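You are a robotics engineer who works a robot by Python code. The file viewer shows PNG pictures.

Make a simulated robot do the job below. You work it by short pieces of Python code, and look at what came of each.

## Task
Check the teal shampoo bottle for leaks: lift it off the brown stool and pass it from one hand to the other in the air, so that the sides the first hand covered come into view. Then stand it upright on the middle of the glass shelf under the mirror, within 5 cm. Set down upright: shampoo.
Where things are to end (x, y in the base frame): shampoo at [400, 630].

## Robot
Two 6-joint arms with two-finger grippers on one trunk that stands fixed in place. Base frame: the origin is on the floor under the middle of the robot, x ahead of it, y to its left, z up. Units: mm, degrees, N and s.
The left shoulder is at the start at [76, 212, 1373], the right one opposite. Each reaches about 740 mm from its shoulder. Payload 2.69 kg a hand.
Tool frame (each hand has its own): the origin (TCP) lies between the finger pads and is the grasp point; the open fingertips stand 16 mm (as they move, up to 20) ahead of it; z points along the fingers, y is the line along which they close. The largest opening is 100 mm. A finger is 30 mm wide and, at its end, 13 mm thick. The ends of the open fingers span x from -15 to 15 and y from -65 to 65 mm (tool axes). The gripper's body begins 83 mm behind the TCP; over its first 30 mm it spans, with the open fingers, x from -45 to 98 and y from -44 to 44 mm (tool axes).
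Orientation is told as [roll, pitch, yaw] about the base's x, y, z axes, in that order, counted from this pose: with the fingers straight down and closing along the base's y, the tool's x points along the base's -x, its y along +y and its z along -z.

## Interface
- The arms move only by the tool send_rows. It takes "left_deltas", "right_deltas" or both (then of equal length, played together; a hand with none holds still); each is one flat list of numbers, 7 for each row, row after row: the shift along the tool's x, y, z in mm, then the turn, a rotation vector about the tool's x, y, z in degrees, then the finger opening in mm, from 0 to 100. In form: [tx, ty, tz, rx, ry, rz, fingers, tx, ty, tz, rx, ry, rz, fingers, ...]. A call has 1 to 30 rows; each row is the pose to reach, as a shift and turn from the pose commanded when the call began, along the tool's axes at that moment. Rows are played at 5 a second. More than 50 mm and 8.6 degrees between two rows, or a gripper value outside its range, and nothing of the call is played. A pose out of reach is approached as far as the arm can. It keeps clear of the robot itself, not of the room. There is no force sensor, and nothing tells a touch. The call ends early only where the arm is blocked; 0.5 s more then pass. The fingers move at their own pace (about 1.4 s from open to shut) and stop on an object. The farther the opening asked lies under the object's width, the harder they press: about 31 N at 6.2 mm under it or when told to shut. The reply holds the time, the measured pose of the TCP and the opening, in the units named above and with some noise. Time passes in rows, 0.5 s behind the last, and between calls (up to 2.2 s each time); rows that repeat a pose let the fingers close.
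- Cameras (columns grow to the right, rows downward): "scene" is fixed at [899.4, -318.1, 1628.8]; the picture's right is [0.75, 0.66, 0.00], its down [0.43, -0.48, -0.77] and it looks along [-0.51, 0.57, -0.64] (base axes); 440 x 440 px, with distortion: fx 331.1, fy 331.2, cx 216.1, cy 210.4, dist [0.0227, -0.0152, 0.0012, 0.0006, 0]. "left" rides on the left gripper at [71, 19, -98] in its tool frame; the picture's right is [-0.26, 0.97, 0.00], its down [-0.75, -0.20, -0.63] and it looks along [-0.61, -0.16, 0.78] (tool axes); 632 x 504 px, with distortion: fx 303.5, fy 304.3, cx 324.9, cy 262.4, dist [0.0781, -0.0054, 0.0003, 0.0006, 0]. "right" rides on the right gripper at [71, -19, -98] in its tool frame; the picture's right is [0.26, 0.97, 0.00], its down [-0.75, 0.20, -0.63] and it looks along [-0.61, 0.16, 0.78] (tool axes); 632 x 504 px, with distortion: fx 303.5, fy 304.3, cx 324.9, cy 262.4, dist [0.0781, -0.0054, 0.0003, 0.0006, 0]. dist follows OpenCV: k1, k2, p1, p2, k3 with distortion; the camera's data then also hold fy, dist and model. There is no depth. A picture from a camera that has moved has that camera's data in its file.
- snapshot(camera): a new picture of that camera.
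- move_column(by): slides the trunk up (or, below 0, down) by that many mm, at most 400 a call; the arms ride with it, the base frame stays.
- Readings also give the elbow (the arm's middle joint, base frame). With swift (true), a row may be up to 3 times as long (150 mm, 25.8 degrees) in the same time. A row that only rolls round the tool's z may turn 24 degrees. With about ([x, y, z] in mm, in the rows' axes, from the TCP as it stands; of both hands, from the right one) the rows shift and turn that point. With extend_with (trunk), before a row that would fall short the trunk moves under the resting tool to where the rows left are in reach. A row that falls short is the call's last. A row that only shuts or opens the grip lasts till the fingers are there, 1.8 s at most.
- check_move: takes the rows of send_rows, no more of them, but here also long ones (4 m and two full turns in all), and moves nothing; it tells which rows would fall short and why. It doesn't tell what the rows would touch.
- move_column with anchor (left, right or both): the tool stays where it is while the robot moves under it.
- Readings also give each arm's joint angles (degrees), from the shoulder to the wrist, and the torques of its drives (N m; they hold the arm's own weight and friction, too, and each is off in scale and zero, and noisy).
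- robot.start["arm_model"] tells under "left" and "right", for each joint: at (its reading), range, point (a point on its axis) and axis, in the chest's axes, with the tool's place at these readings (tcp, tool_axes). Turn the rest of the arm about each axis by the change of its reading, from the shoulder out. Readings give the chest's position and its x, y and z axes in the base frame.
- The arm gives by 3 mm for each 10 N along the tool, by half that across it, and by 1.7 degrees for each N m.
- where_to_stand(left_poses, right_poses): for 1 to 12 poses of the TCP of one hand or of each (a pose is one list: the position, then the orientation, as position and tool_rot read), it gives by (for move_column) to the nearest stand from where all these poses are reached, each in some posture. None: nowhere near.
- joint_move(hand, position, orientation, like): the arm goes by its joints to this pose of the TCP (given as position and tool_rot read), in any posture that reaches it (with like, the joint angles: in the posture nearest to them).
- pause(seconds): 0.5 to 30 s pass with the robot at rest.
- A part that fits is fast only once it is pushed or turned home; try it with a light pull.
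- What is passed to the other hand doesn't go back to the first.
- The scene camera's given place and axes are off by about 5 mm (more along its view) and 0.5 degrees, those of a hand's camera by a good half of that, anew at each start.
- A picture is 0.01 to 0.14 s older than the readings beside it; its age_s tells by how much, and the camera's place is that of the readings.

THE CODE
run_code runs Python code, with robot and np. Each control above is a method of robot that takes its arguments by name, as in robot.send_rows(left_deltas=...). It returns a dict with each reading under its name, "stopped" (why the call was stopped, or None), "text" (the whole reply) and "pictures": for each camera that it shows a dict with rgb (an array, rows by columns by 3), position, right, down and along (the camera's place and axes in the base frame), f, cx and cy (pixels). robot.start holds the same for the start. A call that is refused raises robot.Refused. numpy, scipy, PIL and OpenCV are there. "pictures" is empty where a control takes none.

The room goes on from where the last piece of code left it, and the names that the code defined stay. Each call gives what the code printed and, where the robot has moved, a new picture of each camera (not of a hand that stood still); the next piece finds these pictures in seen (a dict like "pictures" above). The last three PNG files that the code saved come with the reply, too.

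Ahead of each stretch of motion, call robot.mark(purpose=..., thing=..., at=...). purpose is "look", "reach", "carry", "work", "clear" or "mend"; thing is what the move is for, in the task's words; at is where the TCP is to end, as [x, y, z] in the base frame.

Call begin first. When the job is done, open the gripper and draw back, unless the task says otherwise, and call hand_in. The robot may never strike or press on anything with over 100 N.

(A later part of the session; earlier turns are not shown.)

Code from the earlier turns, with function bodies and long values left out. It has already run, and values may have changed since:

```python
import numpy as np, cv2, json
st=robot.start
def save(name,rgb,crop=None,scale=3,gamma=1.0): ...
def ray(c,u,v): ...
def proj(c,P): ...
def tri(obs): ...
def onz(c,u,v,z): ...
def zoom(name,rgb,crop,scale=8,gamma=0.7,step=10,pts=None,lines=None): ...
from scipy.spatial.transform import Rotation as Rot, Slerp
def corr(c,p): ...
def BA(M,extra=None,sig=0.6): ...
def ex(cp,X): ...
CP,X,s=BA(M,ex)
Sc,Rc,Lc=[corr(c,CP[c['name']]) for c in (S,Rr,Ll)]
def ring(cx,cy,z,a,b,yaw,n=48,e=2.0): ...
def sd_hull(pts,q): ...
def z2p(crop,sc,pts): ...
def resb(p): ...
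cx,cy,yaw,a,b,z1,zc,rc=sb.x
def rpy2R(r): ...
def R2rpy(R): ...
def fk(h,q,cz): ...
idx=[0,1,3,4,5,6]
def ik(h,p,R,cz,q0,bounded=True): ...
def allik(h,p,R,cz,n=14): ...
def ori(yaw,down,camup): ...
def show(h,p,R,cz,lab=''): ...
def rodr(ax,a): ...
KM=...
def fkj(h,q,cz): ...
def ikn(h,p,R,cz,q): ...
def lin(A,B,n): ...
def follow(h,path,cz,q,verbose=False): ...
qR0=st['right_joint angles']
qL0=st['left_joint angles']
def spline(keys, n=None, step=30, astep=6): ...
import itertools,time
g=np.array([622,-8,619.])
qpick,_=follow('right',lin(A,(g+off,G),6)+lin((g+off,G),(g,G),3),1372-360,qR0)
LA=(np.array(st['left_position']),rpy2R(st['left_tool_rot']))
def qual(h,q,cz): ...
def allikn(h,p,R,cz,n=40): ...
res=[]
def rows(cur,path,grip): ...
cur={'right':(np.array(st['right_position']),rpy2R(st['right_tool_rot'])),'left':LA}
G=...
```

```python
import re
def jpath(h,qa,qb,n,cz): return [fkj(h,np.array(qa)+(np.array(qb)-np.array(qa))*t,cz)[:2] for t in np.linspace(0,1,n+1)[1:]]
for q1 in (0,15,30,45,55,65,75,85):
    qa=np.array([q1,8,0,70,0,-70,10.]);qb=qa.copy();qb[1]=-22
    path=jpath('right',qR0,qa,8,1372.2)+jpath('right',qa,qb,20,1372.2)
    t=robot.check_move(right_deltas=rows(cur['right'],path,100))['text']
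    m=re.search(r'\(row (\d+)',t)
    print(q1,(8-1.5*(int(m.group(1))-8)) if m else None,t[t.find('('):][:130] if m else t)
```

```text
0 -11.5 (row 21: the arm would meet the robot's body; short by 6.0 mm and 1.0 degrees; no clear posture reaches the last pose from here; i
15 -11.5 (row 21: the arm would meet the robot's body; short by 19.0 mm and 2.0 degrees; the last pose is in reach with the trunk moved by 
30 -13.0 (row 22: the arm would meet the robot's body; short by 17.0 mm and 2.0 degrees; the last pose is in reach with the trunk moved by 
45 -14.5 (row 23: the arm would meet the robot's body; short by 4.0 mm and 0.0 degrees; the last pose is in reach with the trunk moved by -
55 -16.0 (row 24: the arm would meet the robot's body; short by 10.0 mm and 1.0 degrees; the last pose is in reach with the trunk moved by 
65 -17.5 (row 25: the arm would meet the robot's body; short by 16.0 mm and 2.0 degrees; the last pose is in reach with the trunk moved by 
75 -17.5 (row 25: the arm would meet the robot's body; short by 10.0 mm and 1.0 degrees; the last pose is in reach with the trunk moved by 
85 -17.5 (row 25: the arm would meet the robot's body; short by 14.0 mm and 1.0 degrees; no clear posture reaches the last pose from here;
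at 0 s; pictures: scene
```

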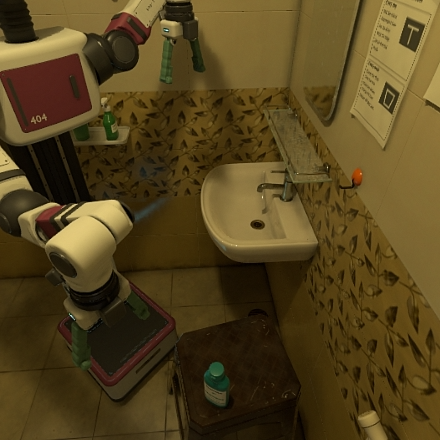

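```python
def q2m(q): return q[1]-np.interp(q[0],[0,15,30,45,55,65,85],[-10.3,-10,-11,-13.5,-15,-16,-16])
for yw in (13,23):
  for d in (30,45,55,65):
    s_=f'yaw{yw} d{d}: '
    for dz in (330,400,450,500,550,600,650):
        q,e,J,ps=ikn('right',np.array([622,-8,622.]),ori(yw,d,0),1372-dz,[50,-15,0,50,-20,-50,10])
        s_+=f' | {dz}: m{q2m(q):.0f} q4 {q[3]:.0f} q6 {q[5]:.0f}'+('X' if e>1 else '')
    print(s_)
for yw in (35,45,55,65):
  for d in (10,25,40):
    s_=f'CAP yaw{yw} d{d}: '
    for dz in (270,330,400,450):
        q,e,J,ps=ikn('right',np.array([622,-8,678.]),ori(yw,d,0),1372-dz,[50,-15,0,50,20,-50,10])
        s_+=f' | {dz}: m{q2m(q):.0f} q4 {q[3]:.0f} q5 {q[4]:.0f} q6 {q[5]:.0f}'+('X' if e>1 else '')
    print(s_)
n=np.array([.702,.712,0]);tt=np.array([-.712,.702,0])
for z in (790,810,830):
    print(z)
    for c,p in ((Sc,(201,200)),(Sc,(208,225)),(Sc,(228,243)),(Sc,(317,243)),(Sc,(215,167)),(Lc,(336,130)),(Lc,(345,168)),(Lc,(375,0)),(Lc,(430,219)),(Lc,(500,177))):
        P=onz(c,*p,z);print('  ',c['name'],P,round(P@n),round(P@tt))
```

```text
yaw13 d30:  | 330: m1 q4 23 q6 -6 | 400: m-12 q4 56 q6 -27 | 450: m-14 q4 69 q6 -39 | 500: m-15 q4 77 q6 -50 | 550: m-15 q4 84 q6 -60 | 600: m-13 q4 88 q6 -69 | 650: m-10 q4 90 q6 -78
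yaw13 d45:  | 330: m-5 q4 29 q6 -28 | 400: m-9 q4 55 q6 -49 | 450: m-10 q4 65 q6 -60 | 500: m-10 q4 72 q6 -70 | 550: m-8 q4 77 q6 -79 | 600: m-6 q4 80 q6 -87 | 650: m-2 q4 81 q6 -95
yaw13 d55:  | 330: m-2 q4 16 q6 -34 | 400: m-5 q4 48 q6 -59 | 450: m-6 q4 58 q6 -70 | 500: m-5 q4 65 q6 -80 | 550: m-3 q4 69 q6 -88 | 600: m-1 q4 71 q6 -96 | 650: m2 q4 71 q6 -102
yaw13 d65:  | 330: m0 q4 16 q6 -47X | 400: m-1 q4 34 q6 -64 | 450: m-1 q4 47 q6 -77 | 500: m-0 q4 54 q6 -86 | 550: m1 q4 58 q6 -94 | 600: m3 q4 59 q6 -101 | 650: m6 q4 58 q6 -106
yaw23 d30:  | 330: m-5 q4 37 q6 -11 | 400: m-9 q4 64 q6 -34 | 450: m-10 q4 75 q6 -45 | 500: m-11 q4 82 q6 -55 | 550: m-10 q4 88 q6 -65 | 600: m-8 q4 92 q6 -74 | 650: m-5 q4 94 q6 -82
yaw23 d45:  | 330: m-3 q4 36 q6 -32 | 400: m-6 q4 60 q6 -52 | 450: m-7 q4 69 q6 -63 | 500: m-6 q4 76 q6 -73 | 550: m-5 q4 80 q6 -81 | 600: m-2 q4 83 q6 -89 | 650: m1 q4 84 q6 -96
yaw23 d55:  | 330: m-1 q4 24 q6 -38 | 400: m-3 q4 52 q6 -61 | 450: m-3 q4 61 q6 -72 | 500: m-3 q4 68 q6 -81 | 550: m-1 q4 72 q6 -90 | 600: m2 q4 74 q6 -97 | 650: m5 q4 74 q6 -103
yaw23 d65:  | 330: m2 q4 16 q6 -47X | 400: m0 q4 37 q6 -65 | 450: m0 q4 49 q6 -78 | 500: m1 q4 56 q6 -87 | 550: m3 q4 60 q6 -95 | 600: m5 q4 61 q6 -101 | 650: m8 q4 60 q6 -106
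CAP yaw35 d10:  | 270: m14 q4 16 q5 138 q6 -30X | 330: m2 q4 61 q5 64 q6 -24 | 400: m-3 q4 78 q5 37 q6 -34 | 450: m-4 q4 87 q5 28 q6 -41
CAP yaw35 d25:  | 270: m2 q4 43 q5 46 q6 -22 | 330: m-2 q4 64 q5 25 q6 -35 | 400: m-4 q4 79 q5 16 q6 -49 | 450: m-5 q4 87 q5 13 q6 -58
CAP yaw35 d40:  | 270: m1 q4 40 q5 16 q6 -32 | 330: m-2 q4 61 q5 10 q6 -49 | 400: m-3 q4 75 q5 7 q6 -64 | 450: m-2 q4 81 q5 6 q6 -73
CAP yaw45 d10:  | 270: m16 q4 24 q5 120 q6 -33X | 330: m9 q4 54 q5 80 q6 -35 | 400: m5 q4 75 q5 54 q6 -42 | 450: m3 q4 85 q5 45 q6 -48
CAP yaw45 d25:  | 270: m10 q4 32 q5 71 q6 -30 | 330: m4 q4 62 q5 42 q6 -42 | 400: m2 q4 78 q5 32 q6 -54 | 450: m3 q4 85 q5 28 q6 -62
CAP yaw45 d40:  | 270: m6 q4 35 q5 34 q6 -37 | 330: m3 q4 59 q5 23 q6 -53 | 400: m2 q4 73 q5 19 q6 -68 | 450: m3 q4 80 q5 19 q6 -76
CAP yaw55 d10:  | 270: m17 q4 27 q5 106 q6 -38X | 330: m19 q4 21 q5 105 q6 -47X | 400: m12 q4 67 q5 70 q6 -49 | 450: m11 q4 79 q5 61 q6 -54
CAP yaw55 d25:  | 270: m16 q4 13 q5 88 q6 -38X | 330: m11 q4 53 q5 57 q6 -49 | 400: m9 q4 72 q5 46 q6 -59 | 450: m9 q4 81 q5 43 q6 -66
CAP yaw55 d40:  | 270: m12 q4 15 q5 56 q6 -38X | 330: m8 q4 52 q5 36 q6 -57 | 400: m8 q4 69 q5 31 q6 -71 | 450: m9 q4 76 q5 31 q6 -78
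CAP yaw65 d10:  | 270: m20 q4 14 q5 107 q6 -46X | 330: m20 q4 27 q5 99 q6 -54X | 400: m19 q4 51 q5 85 q6 -58 | 450: m18 q4 67 q5 76 q6 -60
CAP yaw65 d25:  | 270: m17 q4 25 q5 77 q6 -46X | 330: m20 q4 14 q5 83 q6 -52X | 400: m15 q4 61 q5 60 q6 -64 | 450: m16 q4 72 q5 56 q6 -70
CAP yaw65 d40:  | 270: m12 q4 32 q5 49 q6 -50X | 330: m14 q4 37 q5 49 q6 -59 | 400: m13 q4 60 q5 42 q6 -73 | 450: m14 q4 69 q5 42 q6 -81
790
   scene [165.  418.4 790. ] 414 176
   scene [285.1 328.9 790. ] 434 28
   scene [398.6 307.6 790. ] 499 -68
   scene [628.9 511.  790. ] 805 -89
   scene [ 47.9 634.9 790. ] 486 412
   left [364.5 281.4 790. ] 456 -62
   left [445.4 282.4 790. ] 514 -119
   left [196.8 384.8 790. ] 412 130
   left [626.6 456.3 790. ] 765 -126
   left [558.5 606.7 790. ] 824 28
810
   scene [182.6 400.7 810. ] 413 151
   scene [299.7 313.4 810. ] 434 7
   scene [410.5 292.6 810. ] 497 -87
   scene [635.3 491.1 810. ] 796 -108
   scene [ 68.3 612.  810. ] 484 381
   left [358.9 282.1 810. ] 453 -58
   left [437.3 283.1 810. ] 509 -113
   left [196.3 382.3 810. ] 410 129
   left [612.9 451.6 810. ] 752 -119
   left [546.9 597.4 810. ] 809 30
830
   scene [200.2 383.  830. ] 413 126
   scene [314.4 297.9 830. ] 433 -15
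   scene [422.5 277.6 830. ] 494 -106
   scene [641.7 471.2 830. ] 786 -126
   scene [ 88.7 589.1 830. ] 482 350
   left [353.2 282.8 830. ] 449 -53
   left [429.1 283.7 830. ] 503 -106
   left [195.7 379.9 830. ] 408 127
   left [599.2 447.  830. ] 739 -113
   left [535.3 588.1 830. ] 795 32
at 0 s; pictures: none, as the robot has not moved
```

```python
YP,DP=48,25
G=ori(YP,DP,0);g=np.array([622,-8,682.])
for dz in (300,320,340):
    gg=g+[0,0,dz];pre=gg-95*G[:,2]
    path=lin(cur['right'],(pre,G),13)+lin((pre,G),(gg,G),4)
    q,i=follow('right',path,1372,qR0);print(dz,q.round(0),round(q2m(q),1),i)
    print(robot.check_move(right_deltas=rows(cur['right'],path,100))['text'])
res=[]
for hx,hy,hz,yw in itertools.product((460,500,540,580),(-60,-20,20,60),(1050,1100,1150,1200,1250),(48,58,68,78)):
    H=np.array([hx,hy,hz],float);HR=ori(yw,DP,0);HL=ori(yw-(YP-13)-90,0,1);pl=H-[0,0,123]
    m=[];qs=[]
    for h,p,R,q0 in (('right',H,HR,[25,-5,0,90,35,-70,-30]),('right',H-80*HR[:,2],HR,[25,-5,0,90,35,-70,-30]),('left',pl,HL,[4,0,0,57,-71,65,-122]),('left',pl-100*HL[:,2],HL,[4,0,0,57,-71,65,-122])):
        q,e,J,ps=ikn(h,p,R,1372,q0);a_,b_,c_=qual(h,q,1372);m.append(round(min(a_,b_/4,q2m(q)),1) if e<1 and c_==-1 else -99);qs.append(q.round(0))
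    res.append((min(m),hx,hy,hz,yw,qs[0],qs[3]))
res.sort(key=lambda r:-r[0])
for r in res[:25]: print(*r)
```

```text
300 [ 38.  -5.   0.  50.  54. -40. -63.] 7.6 {'err': np.float64(0.2), 'smin': 38, 'marg': 2, 'step': 12, 'trav': 337}
every row is in reach
320 [ 36.  -6.   0.  58.  48. -43. -57.] 6.4 {'err': np.float64(0.1), 'smin': 48, 'marg': 2, 'step': 11, 'trav': 316}
every row is in reach
340 [ 35.  -6.   0.  64.  44. -47. -52.] 5.6 {'err': np.float64(0.0), 'smin': 57, 'marg': 2, 'step': 10, 'trav': 300}
every row is in reach
13.2 580 20 1250 68 [ 48.  -0.   0.  95.  51. -87. -29.] [ 15.  13.   0.  72. -75.  56. -93.]
13.2 580 60 1250 78 [ 55.  -2.   0.  83.  58. -87. -37.] [  7.  14.   0.  82. -76.  47. -90.]
12.5 580 -20 1250 58 [ 43.   1.   0. 105.  44. -87. -21.] [ 25.  11.   0.  58. -75.  66. -98.]
11.1 580 60 1200 78 [ 50.  -3.   0.  79.  57. -83. -44.] [   7.   11.    0.   71.  -69.   49. -105.]
10.8 580 20 1200 68 [ 43.  -2.   0.  92.  50. -83. -36.] [  16.   10.    0.   60.  -70.   59. -107.]
9.7 580 60 1150 78 [ 47.  -4.   0.  73.  57. -79. -52.] [   9.    8.    0.   57.  -62.   53. -120.]
9.3 540 -20 1250 58 [ 38.  -3.   0. 116.  41. -94. -19.] [ 17.  11.   0.  71. -78.  66. -93.]
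8.8 580 20 1250 78 [ 52.   5.   0.  86.  64. -88. -37.] [  8.   7.   0.  84. -84.  46. -88.]
8.7 540 20 1250 68 [ 42.  -4.   0. 108.  48. -94. -25.] [  8.  12.   0.  82. -77.  56. -90.]
8.5 580 -60 1250 58 [ 41.   9.   0. 106.  52. -86. -20.] [ 25.   6.   0.  59. -79.  63. -97.]
8.4 540 60 1250 78 [ 48.  -6.   0.  97.  54. -93. -32.] [ -0.  13.   0.  91. -78.  47. -88.]
8.2 580 -20 1250 68 [ 46.   7.   0.  98.  58. -87. -28.] [ 16.   7.   0.  73. -81.  54. -92.]
7.5 580 -20 1200 58 [ 38.  -1.   0. 101.  43. -82. -29.] [  26.    9.    0.   44.  -71.   69. -112.]
7.4 580 -20 1200 68 [ 41.   5.   0.  94.  57. -84. -35.] [  16.    5.    0.   61.  -75.   56. -106.]
7.3 580 20 1200 78 [ 48.   3.   0.  83.  62. -85. -44.] [   7.    5.    0.   73.  -75.   47. -104.]
7.2 580 60 1250 68 [ 50.  -7.   0.  92.  44. -86. -30.] [ 15.  18.   0.  70. -69.  59. -96.]
6.7 580 20 1150 78 [ 45.   1.   0.  77.  62. -82. -52.] [   9.    3.    0.   59.  -66.   50. -120.]
6.6 540 20 1250 78 [ 46.   2.   0. 100.  61. -93. -31.] [  0.   6.   0.  93. -86.  47. -86.]
6.4 580 20 1250 58 [ 45.  -7.   0. 101.  36. -87. -23.] [  25.   16.    0.   56.  -70.   70. -100.]
6.3 540 -60 1200 48 [ 28.  -5.   0. 119.  33. -88. -22.] [  29.    7.    0.   40.  -75.   77. -112.]
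6 540 -60 1250 48 [ 34.  -2.   0. 122.  34. -94. -14.] [ 27.   9.   0.  55. -78.  75. -99.]
5.8 540 -20 1250 68 [ 40.   5.   0. 110.  56. -92. -23.] [  8.   6.   0.  83. -85.  55. -89.]
5.8 580 -60 1200 58 [ 36.   7.   0. 103.  51. -82. -28.] [  27.    5.    0.   45.  -74.   65. -111.]
5.8 580 -60 1250 48 [ 39.   2.   0. 111.  37. -87. -15.] [  38.    9.    0.   37.  -74.   76. -107.]
5.8 580 -20 1250 48 [ 41.  -7.   0. 109.  28. -87. -18.] [  38.   14.    0.   35.  -72.   80. -108.]
at 0 s; pictures: scene
```

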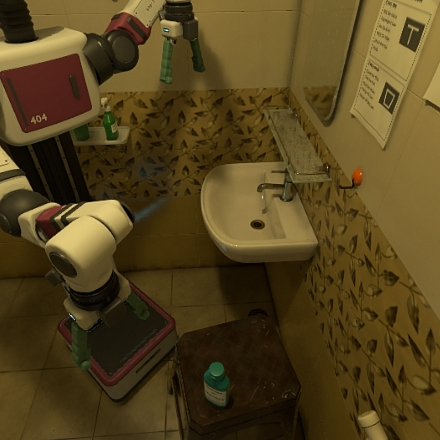

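```python
YP=45;G=ori(YP,DP,0)
H=np.array([570,10,1250.]);YH=66;HR=ori(YH,DP,0);HL=ori(YH-(YP-13)-90,0,1);pl=H-[0,0,123]
qpre,_,_,_=ikn('left',pl-110*HL[:,2],HL,1372,[15,13,0,72,-75,56,-93]);qh,_,_,_=ikn('left',pl,HL,1372,qpre)
PL=ori(45.4,0,1)
qpp,e,_,_=ikn('left',np.array([400,630,1062+70+55])-125*n,PL,1372,[-14,50,0,76,-70,-36,-50])
qpl,e2,_,_=ikn('left',np.array([400,630,1062+70]),PL,1372,qpp)
print(qpre,qh,qpp,e,qual('left',qpp,1372),qpl,e2,qual('left',qpl,1372))
def prev(qa,qb,cz=1372):
    for t in np.linspace(0,1,9):
        q=np.array(qa)*(1-t)+np.array(qb)*t;P,R,J,ps=fkj('left',q,cz)
        bot=P-70*R[:,0]
        print(P.round(0),'n',round(P@n),'t',round(P@tt),'z',R[:,2],'tilt',round(np.degrees(np.arccos(R[2,0]))),'bot',bot.round(0),'wrist',ps[4].round(0),'elb',ps[2].round(0))
prev(qL0,qpre);print();prev(qh,qpp)
print(follow('left',lin(fkj('left',qpp,1372)[:2],(np.array([400,630,1187]),PL),4)+lin((np.array([400,630,1187]),PL),(np.array([400,630,1132]),PL),2),1372,qpp,True))
```

```text
[ 11.54  11.91   0.    77.56 -77.18  55.17 -91.41] [ 25.03   0.37   0.    60.31 -83.1   49.41 -97.7 ] [-37.47  51.85   0.   115.94 -57.24 -57.27 -67.4 ] 0.004702069593644928 (28, 58, 1) [-14.49  50.1    0.    77.31 -68.18 -36.78 -52.  ] 0.0013400766787507832 (52, 43, 1)
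[ 251.  286. 1345.] n 380 t 22 z [ 0. -0. -1.] tilt 90 bot [ 321.  286. 1345.] wrist [ 250.  286. 1550.] elb [  72.  444. 1545.]
[ 296.  277. 1332.] n 405 t -17 z [ 0.1  -0.25 -0.96] tilt 94 bot [ 365.  287. 1337.] wrist [ 276.  328. 1530.] elb [  95.  477. 1486.]
[ 340.  267. 1318.] n 429 t -54 z [ 0.18 -0.47 -0.86] tilt 91 bot [ 406.  290. 1320.] wrist [ 302.  364. 1495.] elb [ 117.  494. 1419.]
[ 381.  258. 1300.] n 451 t -90 z [ 0.26 -0.65 -0.71] tilt 84 bot [ 442.  291. 1292.] wrist [ 327.  392. 1446.] elb [ 135.  494. 1350.]
[ 419.  247. 1275.] n 469 t -125 z [ 0.33 -0.77 -0.54] tilt 71 bot [ 472.  285. 1252.] wrist [ 351.  405. 1386.] elb [ 149.  476. 1282.]
[ 452.  229. 1242.] n 480 t -161 z [ 0.4  -0.84 -0.37] tilt 56 bot [ 496.  267. 1203.] wrist [ 371.  401. 1318.] elb [ 158.  442. 1220.]
[ 479.  201. 1204.] n 480 t -200 z [ 0.46 -0.86 -0.22] tilt 38 bot [ 510.  231. 1149.] wrist [ 385.  378. 1248.] elb [ 163.  394. 1167.]
[ 499.  159. 1164.] n 463 t -243 z [ 0.51 -0.85 -0.09] tilt 19 bot [ 515.  176. 1098.] wrist [ 393.  334. 1182.] elb [ 162.  335. 1126.]
code18:13: RuntimeWarning: invalid value encountered in arccos
  print(P.round(0),'n',round(P@n),'t',round(P@tt),'z',R[:,2],'tilt',round(np.degrees(np.arccos(R[2,0]))),'bot',bot.round(0),'wrist',ps[4].round(0),'elb',ps[2].round(0))
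Traceback (most recent call last):
  File "code18", line 14, in <module>
    prev(qL0,qpre);print();prev(qh,qpp)
    ~~~~^^^^^^^^^^
  File "code18", line 13, in prev
    print(P.round(0),'n',round(P@n),'t',round(P@tt),'z',R[:,2],'tilt',round(np.degrees(np.arccos(R[2,0]))),'bot',bot.round(0),'wrist',ps[4].round(0),'elb',ps[2].round(0))
                                                                      ~~~~~^^^^^^^^^^^^^^^^^^^^^^^^^^^^^^^
ValueError: cannot convert float NaN to integer
at 0 s; pictures: none, as the robot has not moved
```

```python
def prev(qa,qb,cz=1372,up=70):
    for t in np.linspace(0,1,9):
        q=np.array(qa)*(1-t)+np.array(qb)*t;P,R,J,ps=fkj('left',q,cz)
        bot=P-up*R[:,0]
        print(P.round(0),'n',round(P@n),'t',round(P@tt),'z',R[:,2],'tilt',round(np.degrees(np.arccos(np.clip(R[2,0],-1,1)))),'bot',bot.round(0),'wrist',ps[4].round(0),'elb',ps[2].round(0))
prev(qh,qpp)
print(follow('left',lin(fkj('left',qpp,1372)[:2],(np.array([400,630,1187]),PL),4)+lin((np.array([400,630,1187]),PL),(np.array([400,630,1132]),PL),2),1372,qpp,True))
```

```text
[ 570.   10. 1127.] n 407 t -399 z [ 0.56 -0.83  0.  ] tilt 0 bot [ 570.   10. 1057.] wrist [ 455.  180. 1127.] elb [ 219.  202. 1122.]
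[ 583.  109. 1100.] n 487 t -338 z [ 0.78 -0.62 -0.06] tilt 4 bot [ 578.  110. 1030.] wrist [ 423.  237. 1111.] elb [ 185.  240. 1107.]
[ 573.  209. 1083.] n 551 t -261 z [ 0.92 -0.37 -0.1 ] tilt 6 bot [ 565.  209. 1013.] wrist [ 384.  285. 1104.] elb [ 147.  276. 1100.]
[ 545.  301. 1079.] n 596 t -177 z [ 0.98 -0.12 -0.13] tilt 7 bot [ 536.  300. 1010.] wrist [ 343.  325. 1105.] elb [ 106.  309. 1102.]
[ 503.  379. 1087.] n 623 t -92 z [ 0.99  0.11 -0.12] tilt 7 bot [ 495.  378. 1018.] wrist [ 301.  356. 1113.] elb [  64.  339. 1113.]
[ 455.  442. 1106.] n 635 t -14 z [ 0.94  0.32 -0.1 ] tilt 6 bot [ 448.  441. 1036.] wrist [ 262.  378. 1127.] elb [  25.  366. 1132.]
[ 405.  489. 1131.] n 633 t 55 z [ 0.87  0.48 -0.07] tilt 4 bot [ 401.  488. 1061.] wrist [ 226.  391. 1145.] elb [ -11.  390. 1158.]
[ 357.  521. 1159.] n 622 t 112 z [ 0.79  0.61 -0.03] tilt 2 bot [ 355.  521. 1089.] wrist [ 195.  396. 1165.] elb [ -41.  411. 1191.]
[ 312.  541. 1187.] n 604 t 157 z [ 0.7   0.71 -0.  ] tilt 0 bot [ 312.  541. 1117.] wrist [ 168.  395. 1187.] elb [ -64.  428. 1229.]
[ 334.  563. 1187.] [-33.  55.   0. 110. -54. -55. -66.] 0.0 59 [ -43.  440. 1231.]
[ 356.  585. 1187.] [-29.  57.   0. 104. -53. -52. -65.] 0.0 57 [ -22.  448. 1230.]
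[ 378.  608. 1187.] [-24.  58.   0.  97. -52. -47. -64.] 0.0 54 [  -1.  452. 1226.]
[ 400.  630. 1187.] [-18.  58.   0.  89. -52. -42. -63.] 0.0 49 [  22.  454. 1222.]
[ 400.  630. 1160.] [-16.  54.   0.  83. -60. -39. -58.] 0.0 45 [  26.  443. 1203.]
[ 400.  630. 1132.] [-14.  50.   0.  77. -68. -37. -52.] 0.0 43 [  31.  432. 1189.]
(array([-14.49,  50.1 ,   0.  ,  77.31, -68.19, -36.77, -52.  ]), {'err': np.float64(0.0), 'smin': 43, 'marg': 33, 'step': 9, 'trav': 133})
at 0 s; pictures: none, as the robot has not moved
```

```python
def pose(r,h): return (np.array(r[h+'_position'],float),rpy2R(r[h+'_tool_rot']))
def brief(r): print(r['text'])
g=np.array([622,-8,682.]);pre=g-95*G[:,2]
robot.mark(purpose='reach',thing='teal shampoo bottle',at=[float(v) for v in pre])
r=robot.move_column(by=-320);brief(r)
cur['right']=pose(r,'right');cur['left']=pose(r,'left')
path=lin(cur['right'],(pre,G),11)
rw=rows(cur['right'],path,list(np.linspace(100,84,11)))
c=robot.check_move(right_deltas=rw);print(c['text'])
if 'every row is in reach' in c['text']:
    r=robot.send_rows(right_deltas=rw);brief(r);cur['right']=path[-1]
```

```text
time: 4.3
left_position: [251.6, 285.6, 1023.1]
left_tool_rot: [0.0, 0.0, 0.1]
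left_grip_width: 100.1
left_joint angles: [19.1, 125.5, 0.0, 124.5, -50.0, 86.5, -147.0]
left_joint torques: [4.45, 6.14, 0.06, -2.36, 0.66, 0.0, 0.06]
left_elbow: [73.3, 445.2, 1224.8]
right_position: [563.2, -211.9, 775.0]
right_tool_rot: [-0.1, 0.0, 0.0]
right_grip_width: 100.3
right_joint angles: [53.5, 6.8, 0.0, 63.8, 11.9, -114.7, 13.5]
right_joint torques: [13.07, 6.36, 1.19, 3.39, -0.89, 0.03, -0.16]
right_elbow: [329.3, -204.3, 906.1]
trunk travel left (down, up): [-610.0, 330.0]
chest position: [0.0, -0.5, 1054.8]
chest axes: [[1.0, 0.0, 0.0], [0.0, 1.0, -0.0001], [0.0, 0.0001, 1.0]]
every row is in reach
time: 7.0
left_position: [251.5, 285.6, 1022.9]
left_tool_rot: [0.0, 0.0, 0.1]
left_grip_width: 100.1
left_joint angles: [19.2, 125.3, 0.0, 124.5, -50.0, 86.6, -146.9]
left_joint torques: [4.99, 6.45, 0.08, -2.55, 0.74, 0.06, 0.01]
left_elbow: [73.3, 445.2, 1224.8]
right_position: [560.4, -67.9, 722.3]
right_tool_rot: [0.4, -65.2, 44.8]
right_grip_width: 84.0
right_joint angles: [17.6, -4.7, 0.0, 93.8, 38.6, -59.9, -44.1]
right_joint torques: [9.25, -0.17, 0.93, 4.09, -0.34, 0.54, -0.02]
right_elbow: [183.8, -178.7, 787.9]
right joints allow a turn about the tool's z of: [210.0, -120.0]
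trunk travel left (down, up): [-610.0, 330.0]
chest position: [0.2, -0.6, 1054.7]
chest axes: [[1.0, 0.0, -0.0002], [0.0, 1.0, 0.0001], [0.0002, -0.0001, 1.0]]
at 7 s; pictures: scene, right, left
```

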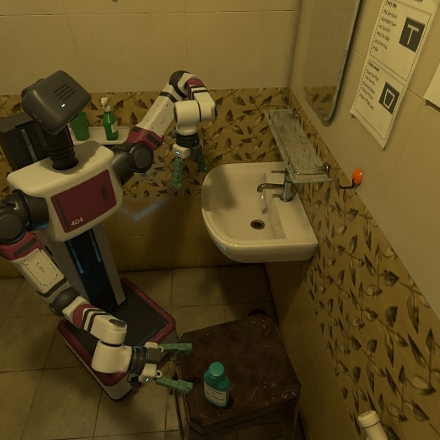

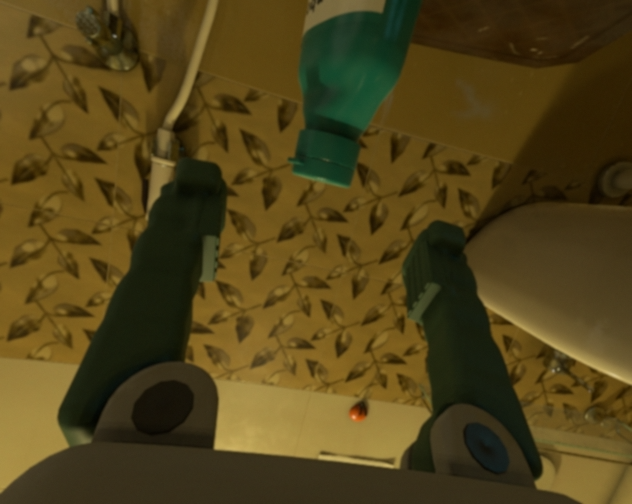

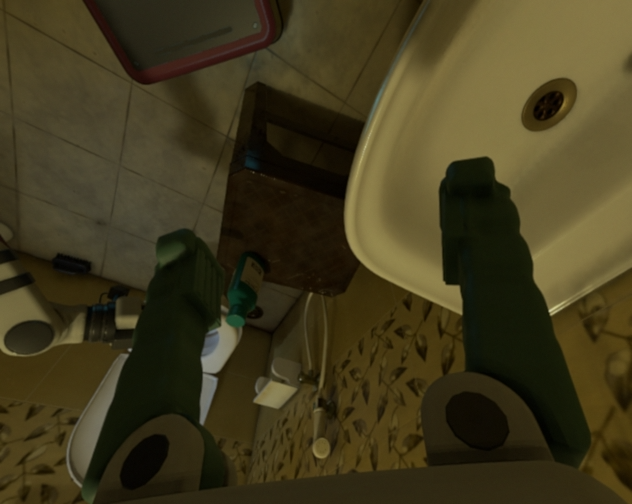

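```python
P1={k:dict(v,name=k) for k,v in seen.items()}
R1=corr(P1['right'],CP['right']);L1=corr(P1['left'],CP['left'])
RG=[ring(cx,cy,z1,a,b,yaw),ring(cx,cy,zc,rc,rc,0),ring(cx,cy,zc-28,rc,rc,0)]
zoom('a.png',P1['right']['rgb'],(260,0,440,200),6,gamma=.6,lines=[proj(R1,g_) for g_ in RG])
zoom('b.png',P1['right']['rgb'],(275,105,385,200),10,gamma=.55)
zoom('c.png',P1['left']['rgb'],(205,240,295,340),10,gamma=.55,lines=[proj(L1,g_) for g_ in RG])
```

```text
at 7 s; pictures: a.png, b.png, c.png
```

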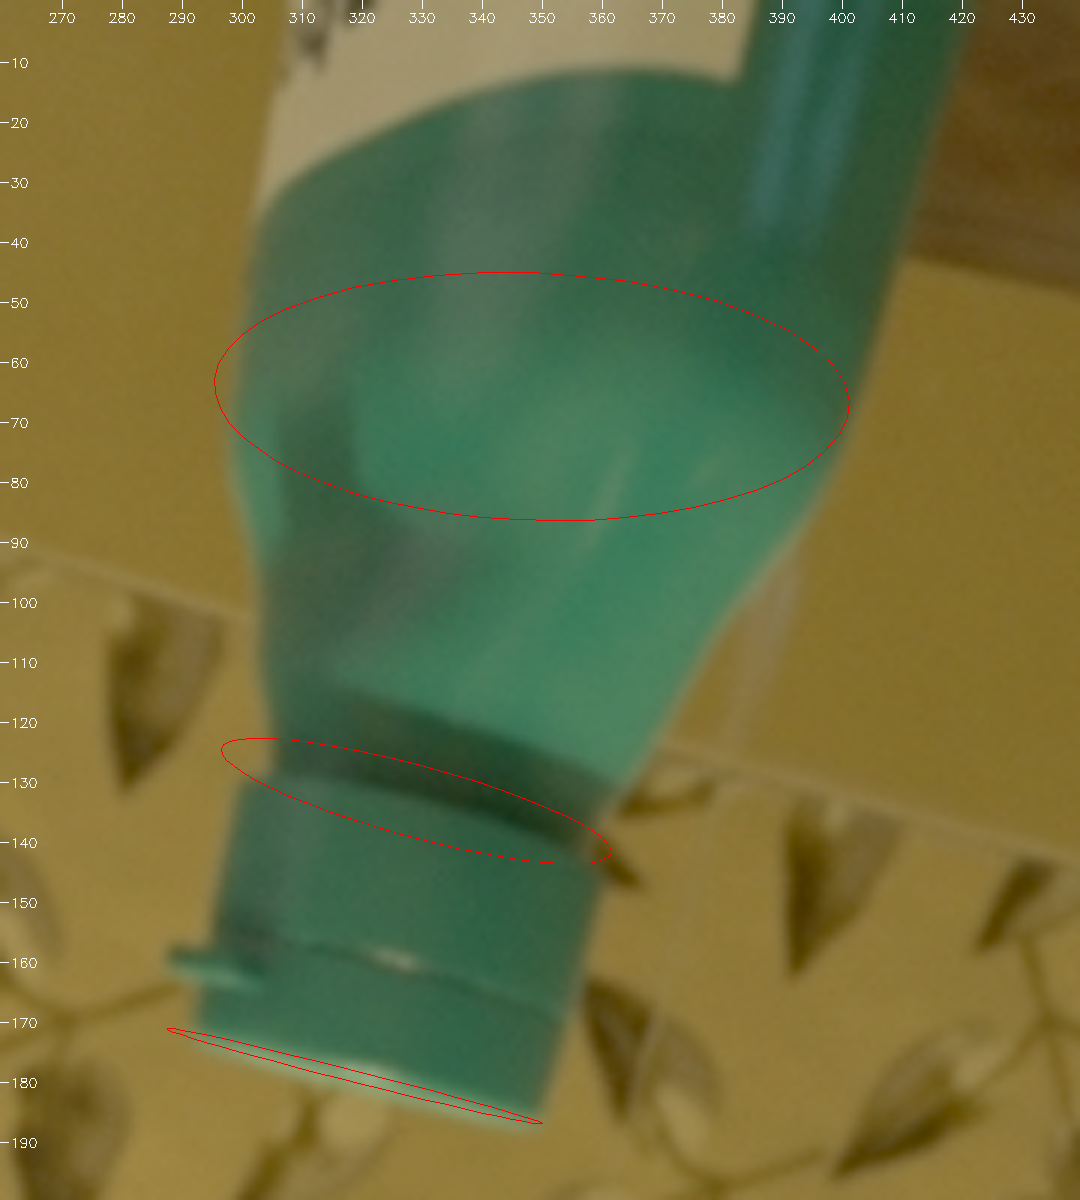

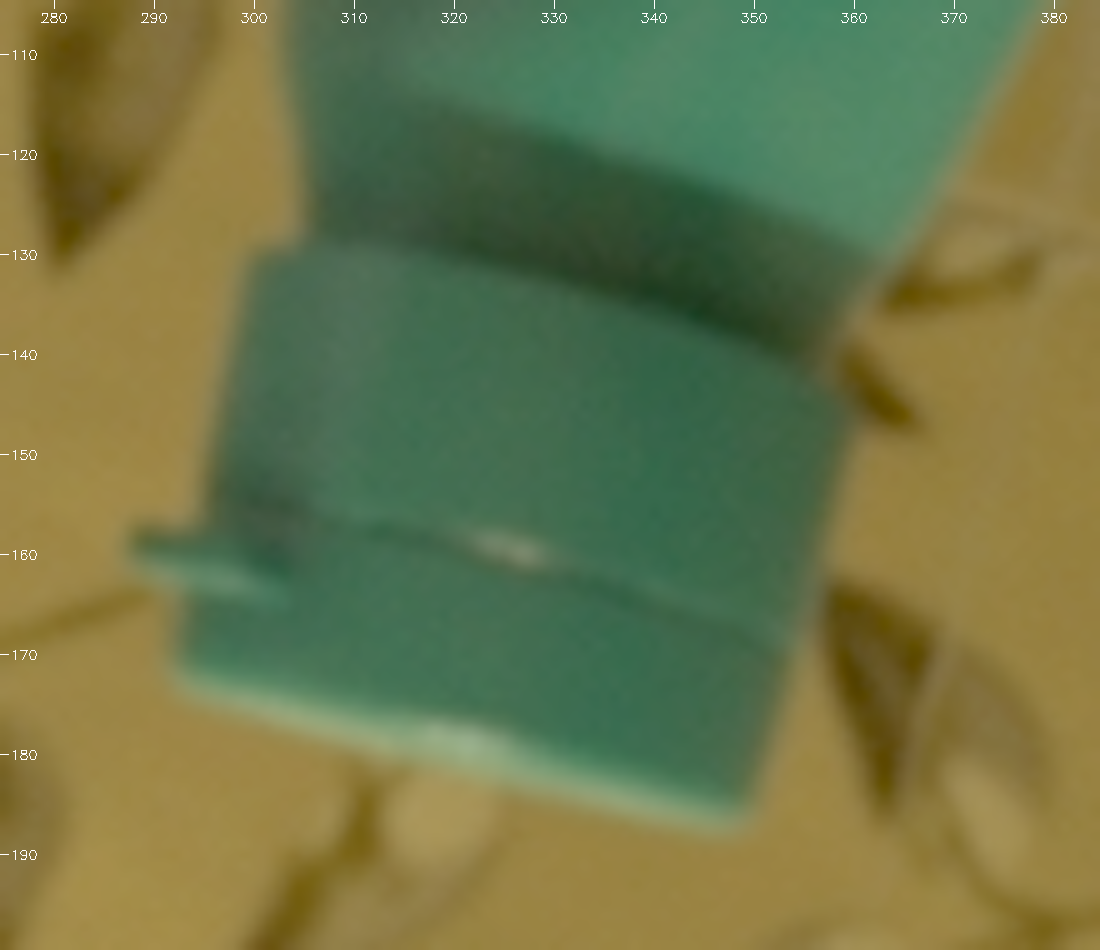

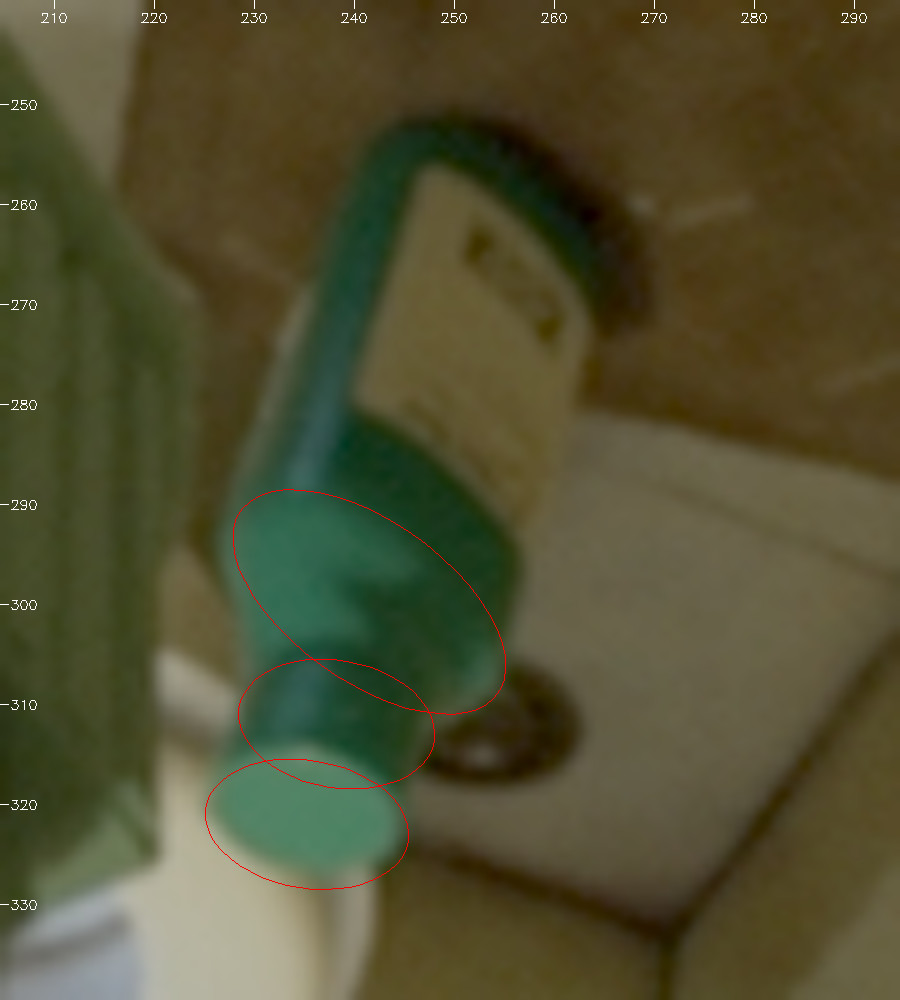

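```python
g=np.array([621.5,-7.8,684.])
robot.mark(purpose='reach',thing='teal shampoo bottle',at=[float(v) for v in g])
p0=cur['right'][0]
path=[(p0+(g-p0)*t,G) for t in (.22,.5,.76,.93,1,1)]
r=robot.send_rows(right_deltas=rows(cur['right'],path,[84,80,74,68,62,25]));brief(r);cur['right']=path[-1]
```

```text
time: 9.5
left_position: [251.5, 285.9, 1022.7]
left_tool_rot: [0.0, 0.0, 0.1]
left_grip_width: 100.1
left_joint angles: [19.2, 125.4, 0.0, 124.5, -50.0, 86.6, -146.9]
left_joint torques: [5.33, 6.37, 0.05, -2.64, 0.75, 0.08, 0.01]
left_elbow: [73.3, 445.2, 1224.8]
right_position: [621.7, -7.4, 684.1]
right_tool_rot: [0.6, -65.0, 44.7]
right_grip_width: 39.7
right_joint angles: [33.8, -7.3, 0.0, 60.5, 43.0, -41.6, -52.8]
right_joint torques: [11.99, 2.23, 1.42, 4.1, -0.66, 0.64, -0.36]
right_elbow: [248.4, -156.3, 828.9]
right joints allow a turn about the tool's z of: [220.0, -120.0]
trunk travel left (down, up): [-610.0, 330.0]
chest position: [0.2, -0.4, 1054.7]
chest axes: [[1.0, 0.0001, -0.0002], [-0.0001, 1.0, -0.0002], [0.0002, 0.0002, 1.0]]
at 10 s; pictures: scene, right
```

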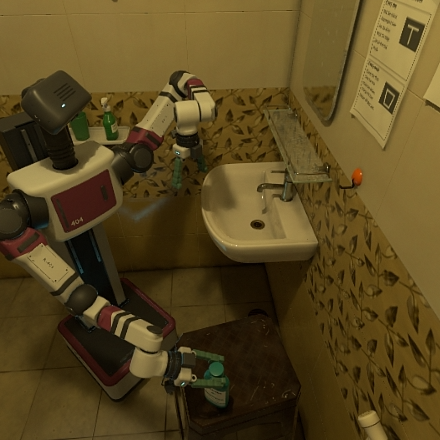

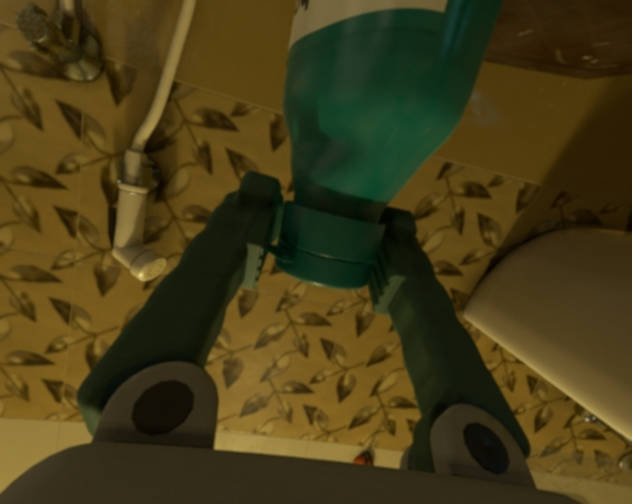

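```python
P2={k:dict(v,name=k) for k,v in seen.items()};r_grasp=r
robot.mark(purpose='carry',thing='teal shampoo bottle',at=[621.5,-7.8,1004.])
r=robot.move_column(by=320);brief(r)
```

```text
time: 14.1
left_position: [252.3, 285.4, 1343.3]
left_tool_rot: [0.0, 0.1, 0.1]
left_grip_width: 100.1
left_joint angles: [19.3, 125.7, 0.0, 124.3, -49.7, 86.7, -147.2]
left_joint torques: [5.55, 6.18, 0.1, -2.87, 0.76, 0.11, 0.07]
left_elbow: [70.9, 443.1, 1544.2]
right_position: [620.5, -7.3, 1003.6]
right_tool_rot: [-0.3, -64.7, 45.5]
right_grip_width: 39.2
right_joint angles: [33.5, -7.5, 0.0, 61.4, 42.0, -42.1, -52.3]
right_joint torques: [12.69, -0.06, 1.09, 5.51, -0.14, 0.71, -0.12]
right_elbow: [251.6, -155.5, 1145.4]
trunk travel left (down, up): [-930.0, 10.0]
chest position: [2.3, 0.3, 1371.4]
chest axes: [[1.0, 0.0, -0.0009], [0.0, 1.0, -0.0001], [0.0009, 0.0001, 1.0]]
at 14 s; pictures: scene, right, left
```

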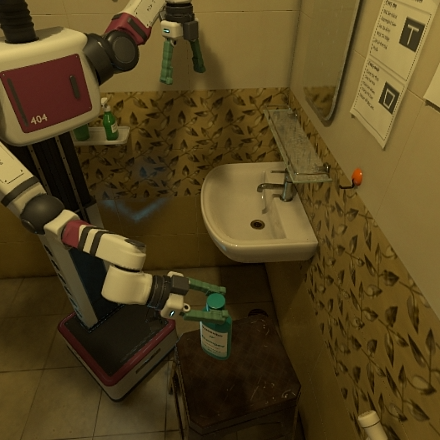

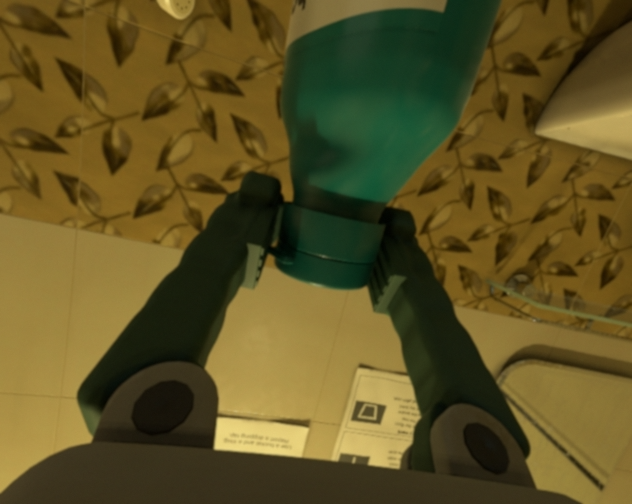

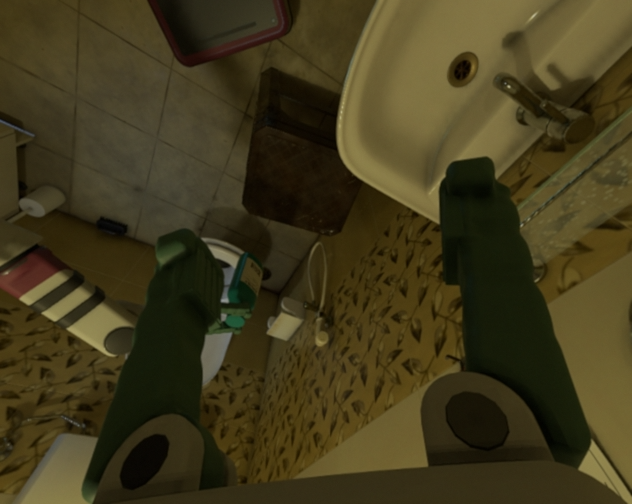

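```python
P3={k:dict(v,name=k) for k,v in seen.items()};r_lift=r
cur['right']=(cur['right'][0]+[0,0,320],G)
def ease(A,B,n):
    sl=Slerp([0,1],Rot.from_matrix([A[1],B[1]]));w=np.ones(n);w[0]=w[-1]=.45
    if n>4: w[1]=w[-2]=.85
    ts=np.clip(np.cumsum(w)/w.sum(),0,1)
    return [(np.array(A[0])*(1-t)+np.array(B[0])*t,sl(t).as_matrix()) for t in ts]
path=ease(cur['right'],(H,HR),9)
rw=rows(cur['right'],path,25);c=robot.check_move(right_deltas=rw);print(c['text'])
if 'every row is in reach' in c['text']:
    robot.mark(purpose='carry',thing='teal shampoo bottle',at=[float(v) for v in H])
    r=robot.send_rows(right_deltas=rw);brief(r);cur['right']=path[-1]
    ppre=pl-110*HL[:,2]
    robot.mark(purpose='reach',thing='teal shampoo bottle',at=[float(v) for v in ppre])
    r=robot.joint_move(hand='left',position=[float(v) for v in ppre],orientation=[float(v) for v in R2rpy(HL)],like=[float(v) for v in qpre]);brief(r)
    cur['left']=(ppre,HL);print(ppre,R2rpy(HL),qpre)
```

```text
every row is in reach
time: 16.4
left_position: [252.6, 286.3, 1343.2]
left_tool_rot: [0.0, 0.0, 0.1]
left_grip_width: 100.1
left_joint angles: [19.5, 125.7, 0.0, 124.2, -49.6, 86.9, -147.2]
left_joint torques: [5.29, 7.01, 0.07, -2.66, 0.76, 0.07, 0.0]
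left_elbow: [70.9, 443.1, 1544.2]
right_position: [568.4, 9.3, 1250.4]
right_tool_rot: [-0.1, -65.2, 65.8]
right_grip_width: 39.2
right_joint angles: [45.0, -1.0, 0.0, 101.8, 48.8, -88.9, -25.6]
right_joint torques: [13.56, 1.43, 1.29, 4.04, -0.06, 1.23, -0.13]
right_elbow: [296.4, -174.7, 1183.9]
right joints allow a turn about the tool's z of: [190.0, -140.0]
trunk travel left (down, up): [-930.0, 10.0]
chest position: [2.0, 0.2, 1371.4]
chest axes: [[1.0, 0.0, -0.0007], [0.0, 1.0, 0.0], [0.0007, 0.0, 1.0]]
solution.py:74: UserWarning: Gimbal lock detected. Setting third angle to zero since it is not possible to uniquely determine all angles.
time: 22.3
left_position: [509.1, 101.3, 1128.6]
left_tool_rot: [16.5, 89.9, 140.3]
left_grip_width: 100.1
left_joint angles: [9.1, 13.1, 0.0, 107.1, 84.3, -53.8, 122.0]
left_joint torques: [10.73, 1.72, 0.08, 4.9, 0.41, 0.58, 0.05]
left_elbow: [148.1, 278.2, 1099.2]
right_position: [568.7, 9.4, 1250.0]
right_tool_rot: [0.0, -65.3, 65.8]
right_grip_width: 39.1
right_joint angles: [44.9, -1.0, 0.0, 101.7, 48.7, -88.8, -25.8]
right_joint torques: [13.43, 2.17, 1.25, 4.22, 0.11, 1.09, -0.19]
right_elbow: [296.4, -174.7, 1183.9]
trunk travel left (down, up): [-930.0, 10.0]
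chest position: [0.2, -0.5, 1371.8]
chest axes: [[1.0, 0.0, -0.0007], [0.0, 1.0, -0.0001], [0.0007, 0.0001, 1.0]]
[ 508.49  101.19 1127.  ] [-124.   90.    0.] [ 11.54  11.91   0.    77.56 -77.18  55.17 -91.41]
at 22 s; pictures: scene, right, left
```

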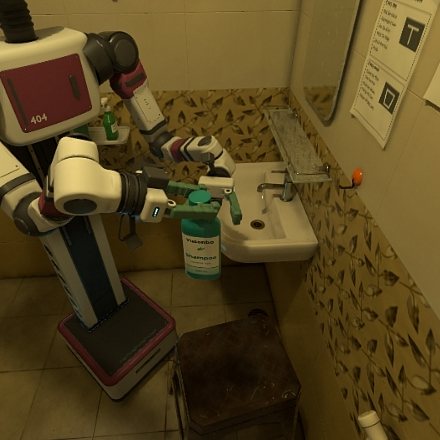

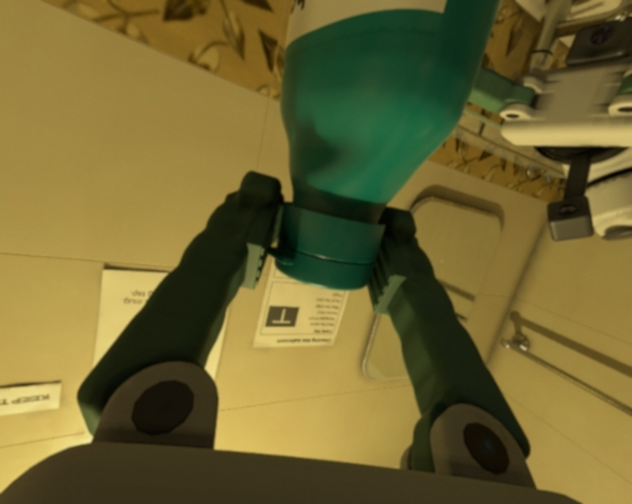

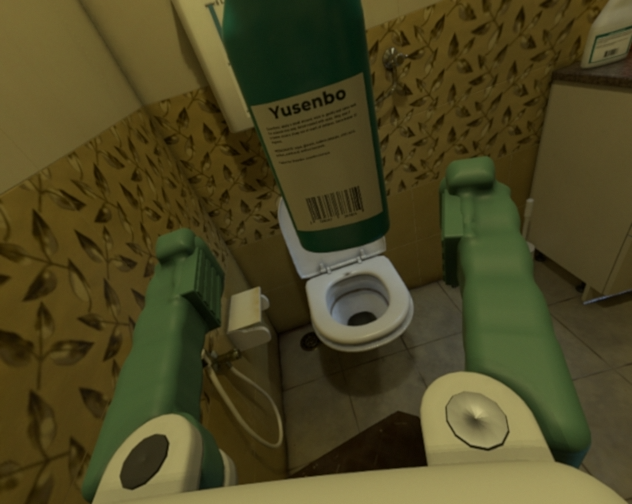

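```python
import warnings;warnings.filterwarnings('ignore')
P4={k:dict(v,name=k) for k,v in seen.items()};r_h0=r
L4=corr(P4['left'],CP['left']);S4=corr(P4['scene'],CP['scene']);R4=corr(P4['right'],CP['right'])
hc=np.array(r['right_position'])
yb=13+21
def bott(c,yb,zb,a=a,b=b): return [ring(c[0],c[1],zb,a,b,yb),ring(c[0],c[1],zb+70,a,b,yb),ring(c[0],c[1],zb+142,a,b,yb),ring(c[0],c[1],zb+207,20,20,0)]
RG=bott(hc,yb,hc[2]-195)
zoom('a.png',P4['left']['rgb'],(200,0,430,280),4,gamma=.6,step=20,lines=[proj(L4,g_) for g_ in RG[:3]])
zoom('b.png',P4['scene']['rgb'],(150,170,260,295),8,gamma=.6,lines=[proj(S4,g_) for g_ in RG])
zoom('c.png',P4['left']['rgb'],(200,0,430,280),4,gamma=.6,step=20)
```

```text
at 22 s; pictures: a.png, b.png, c.png
```

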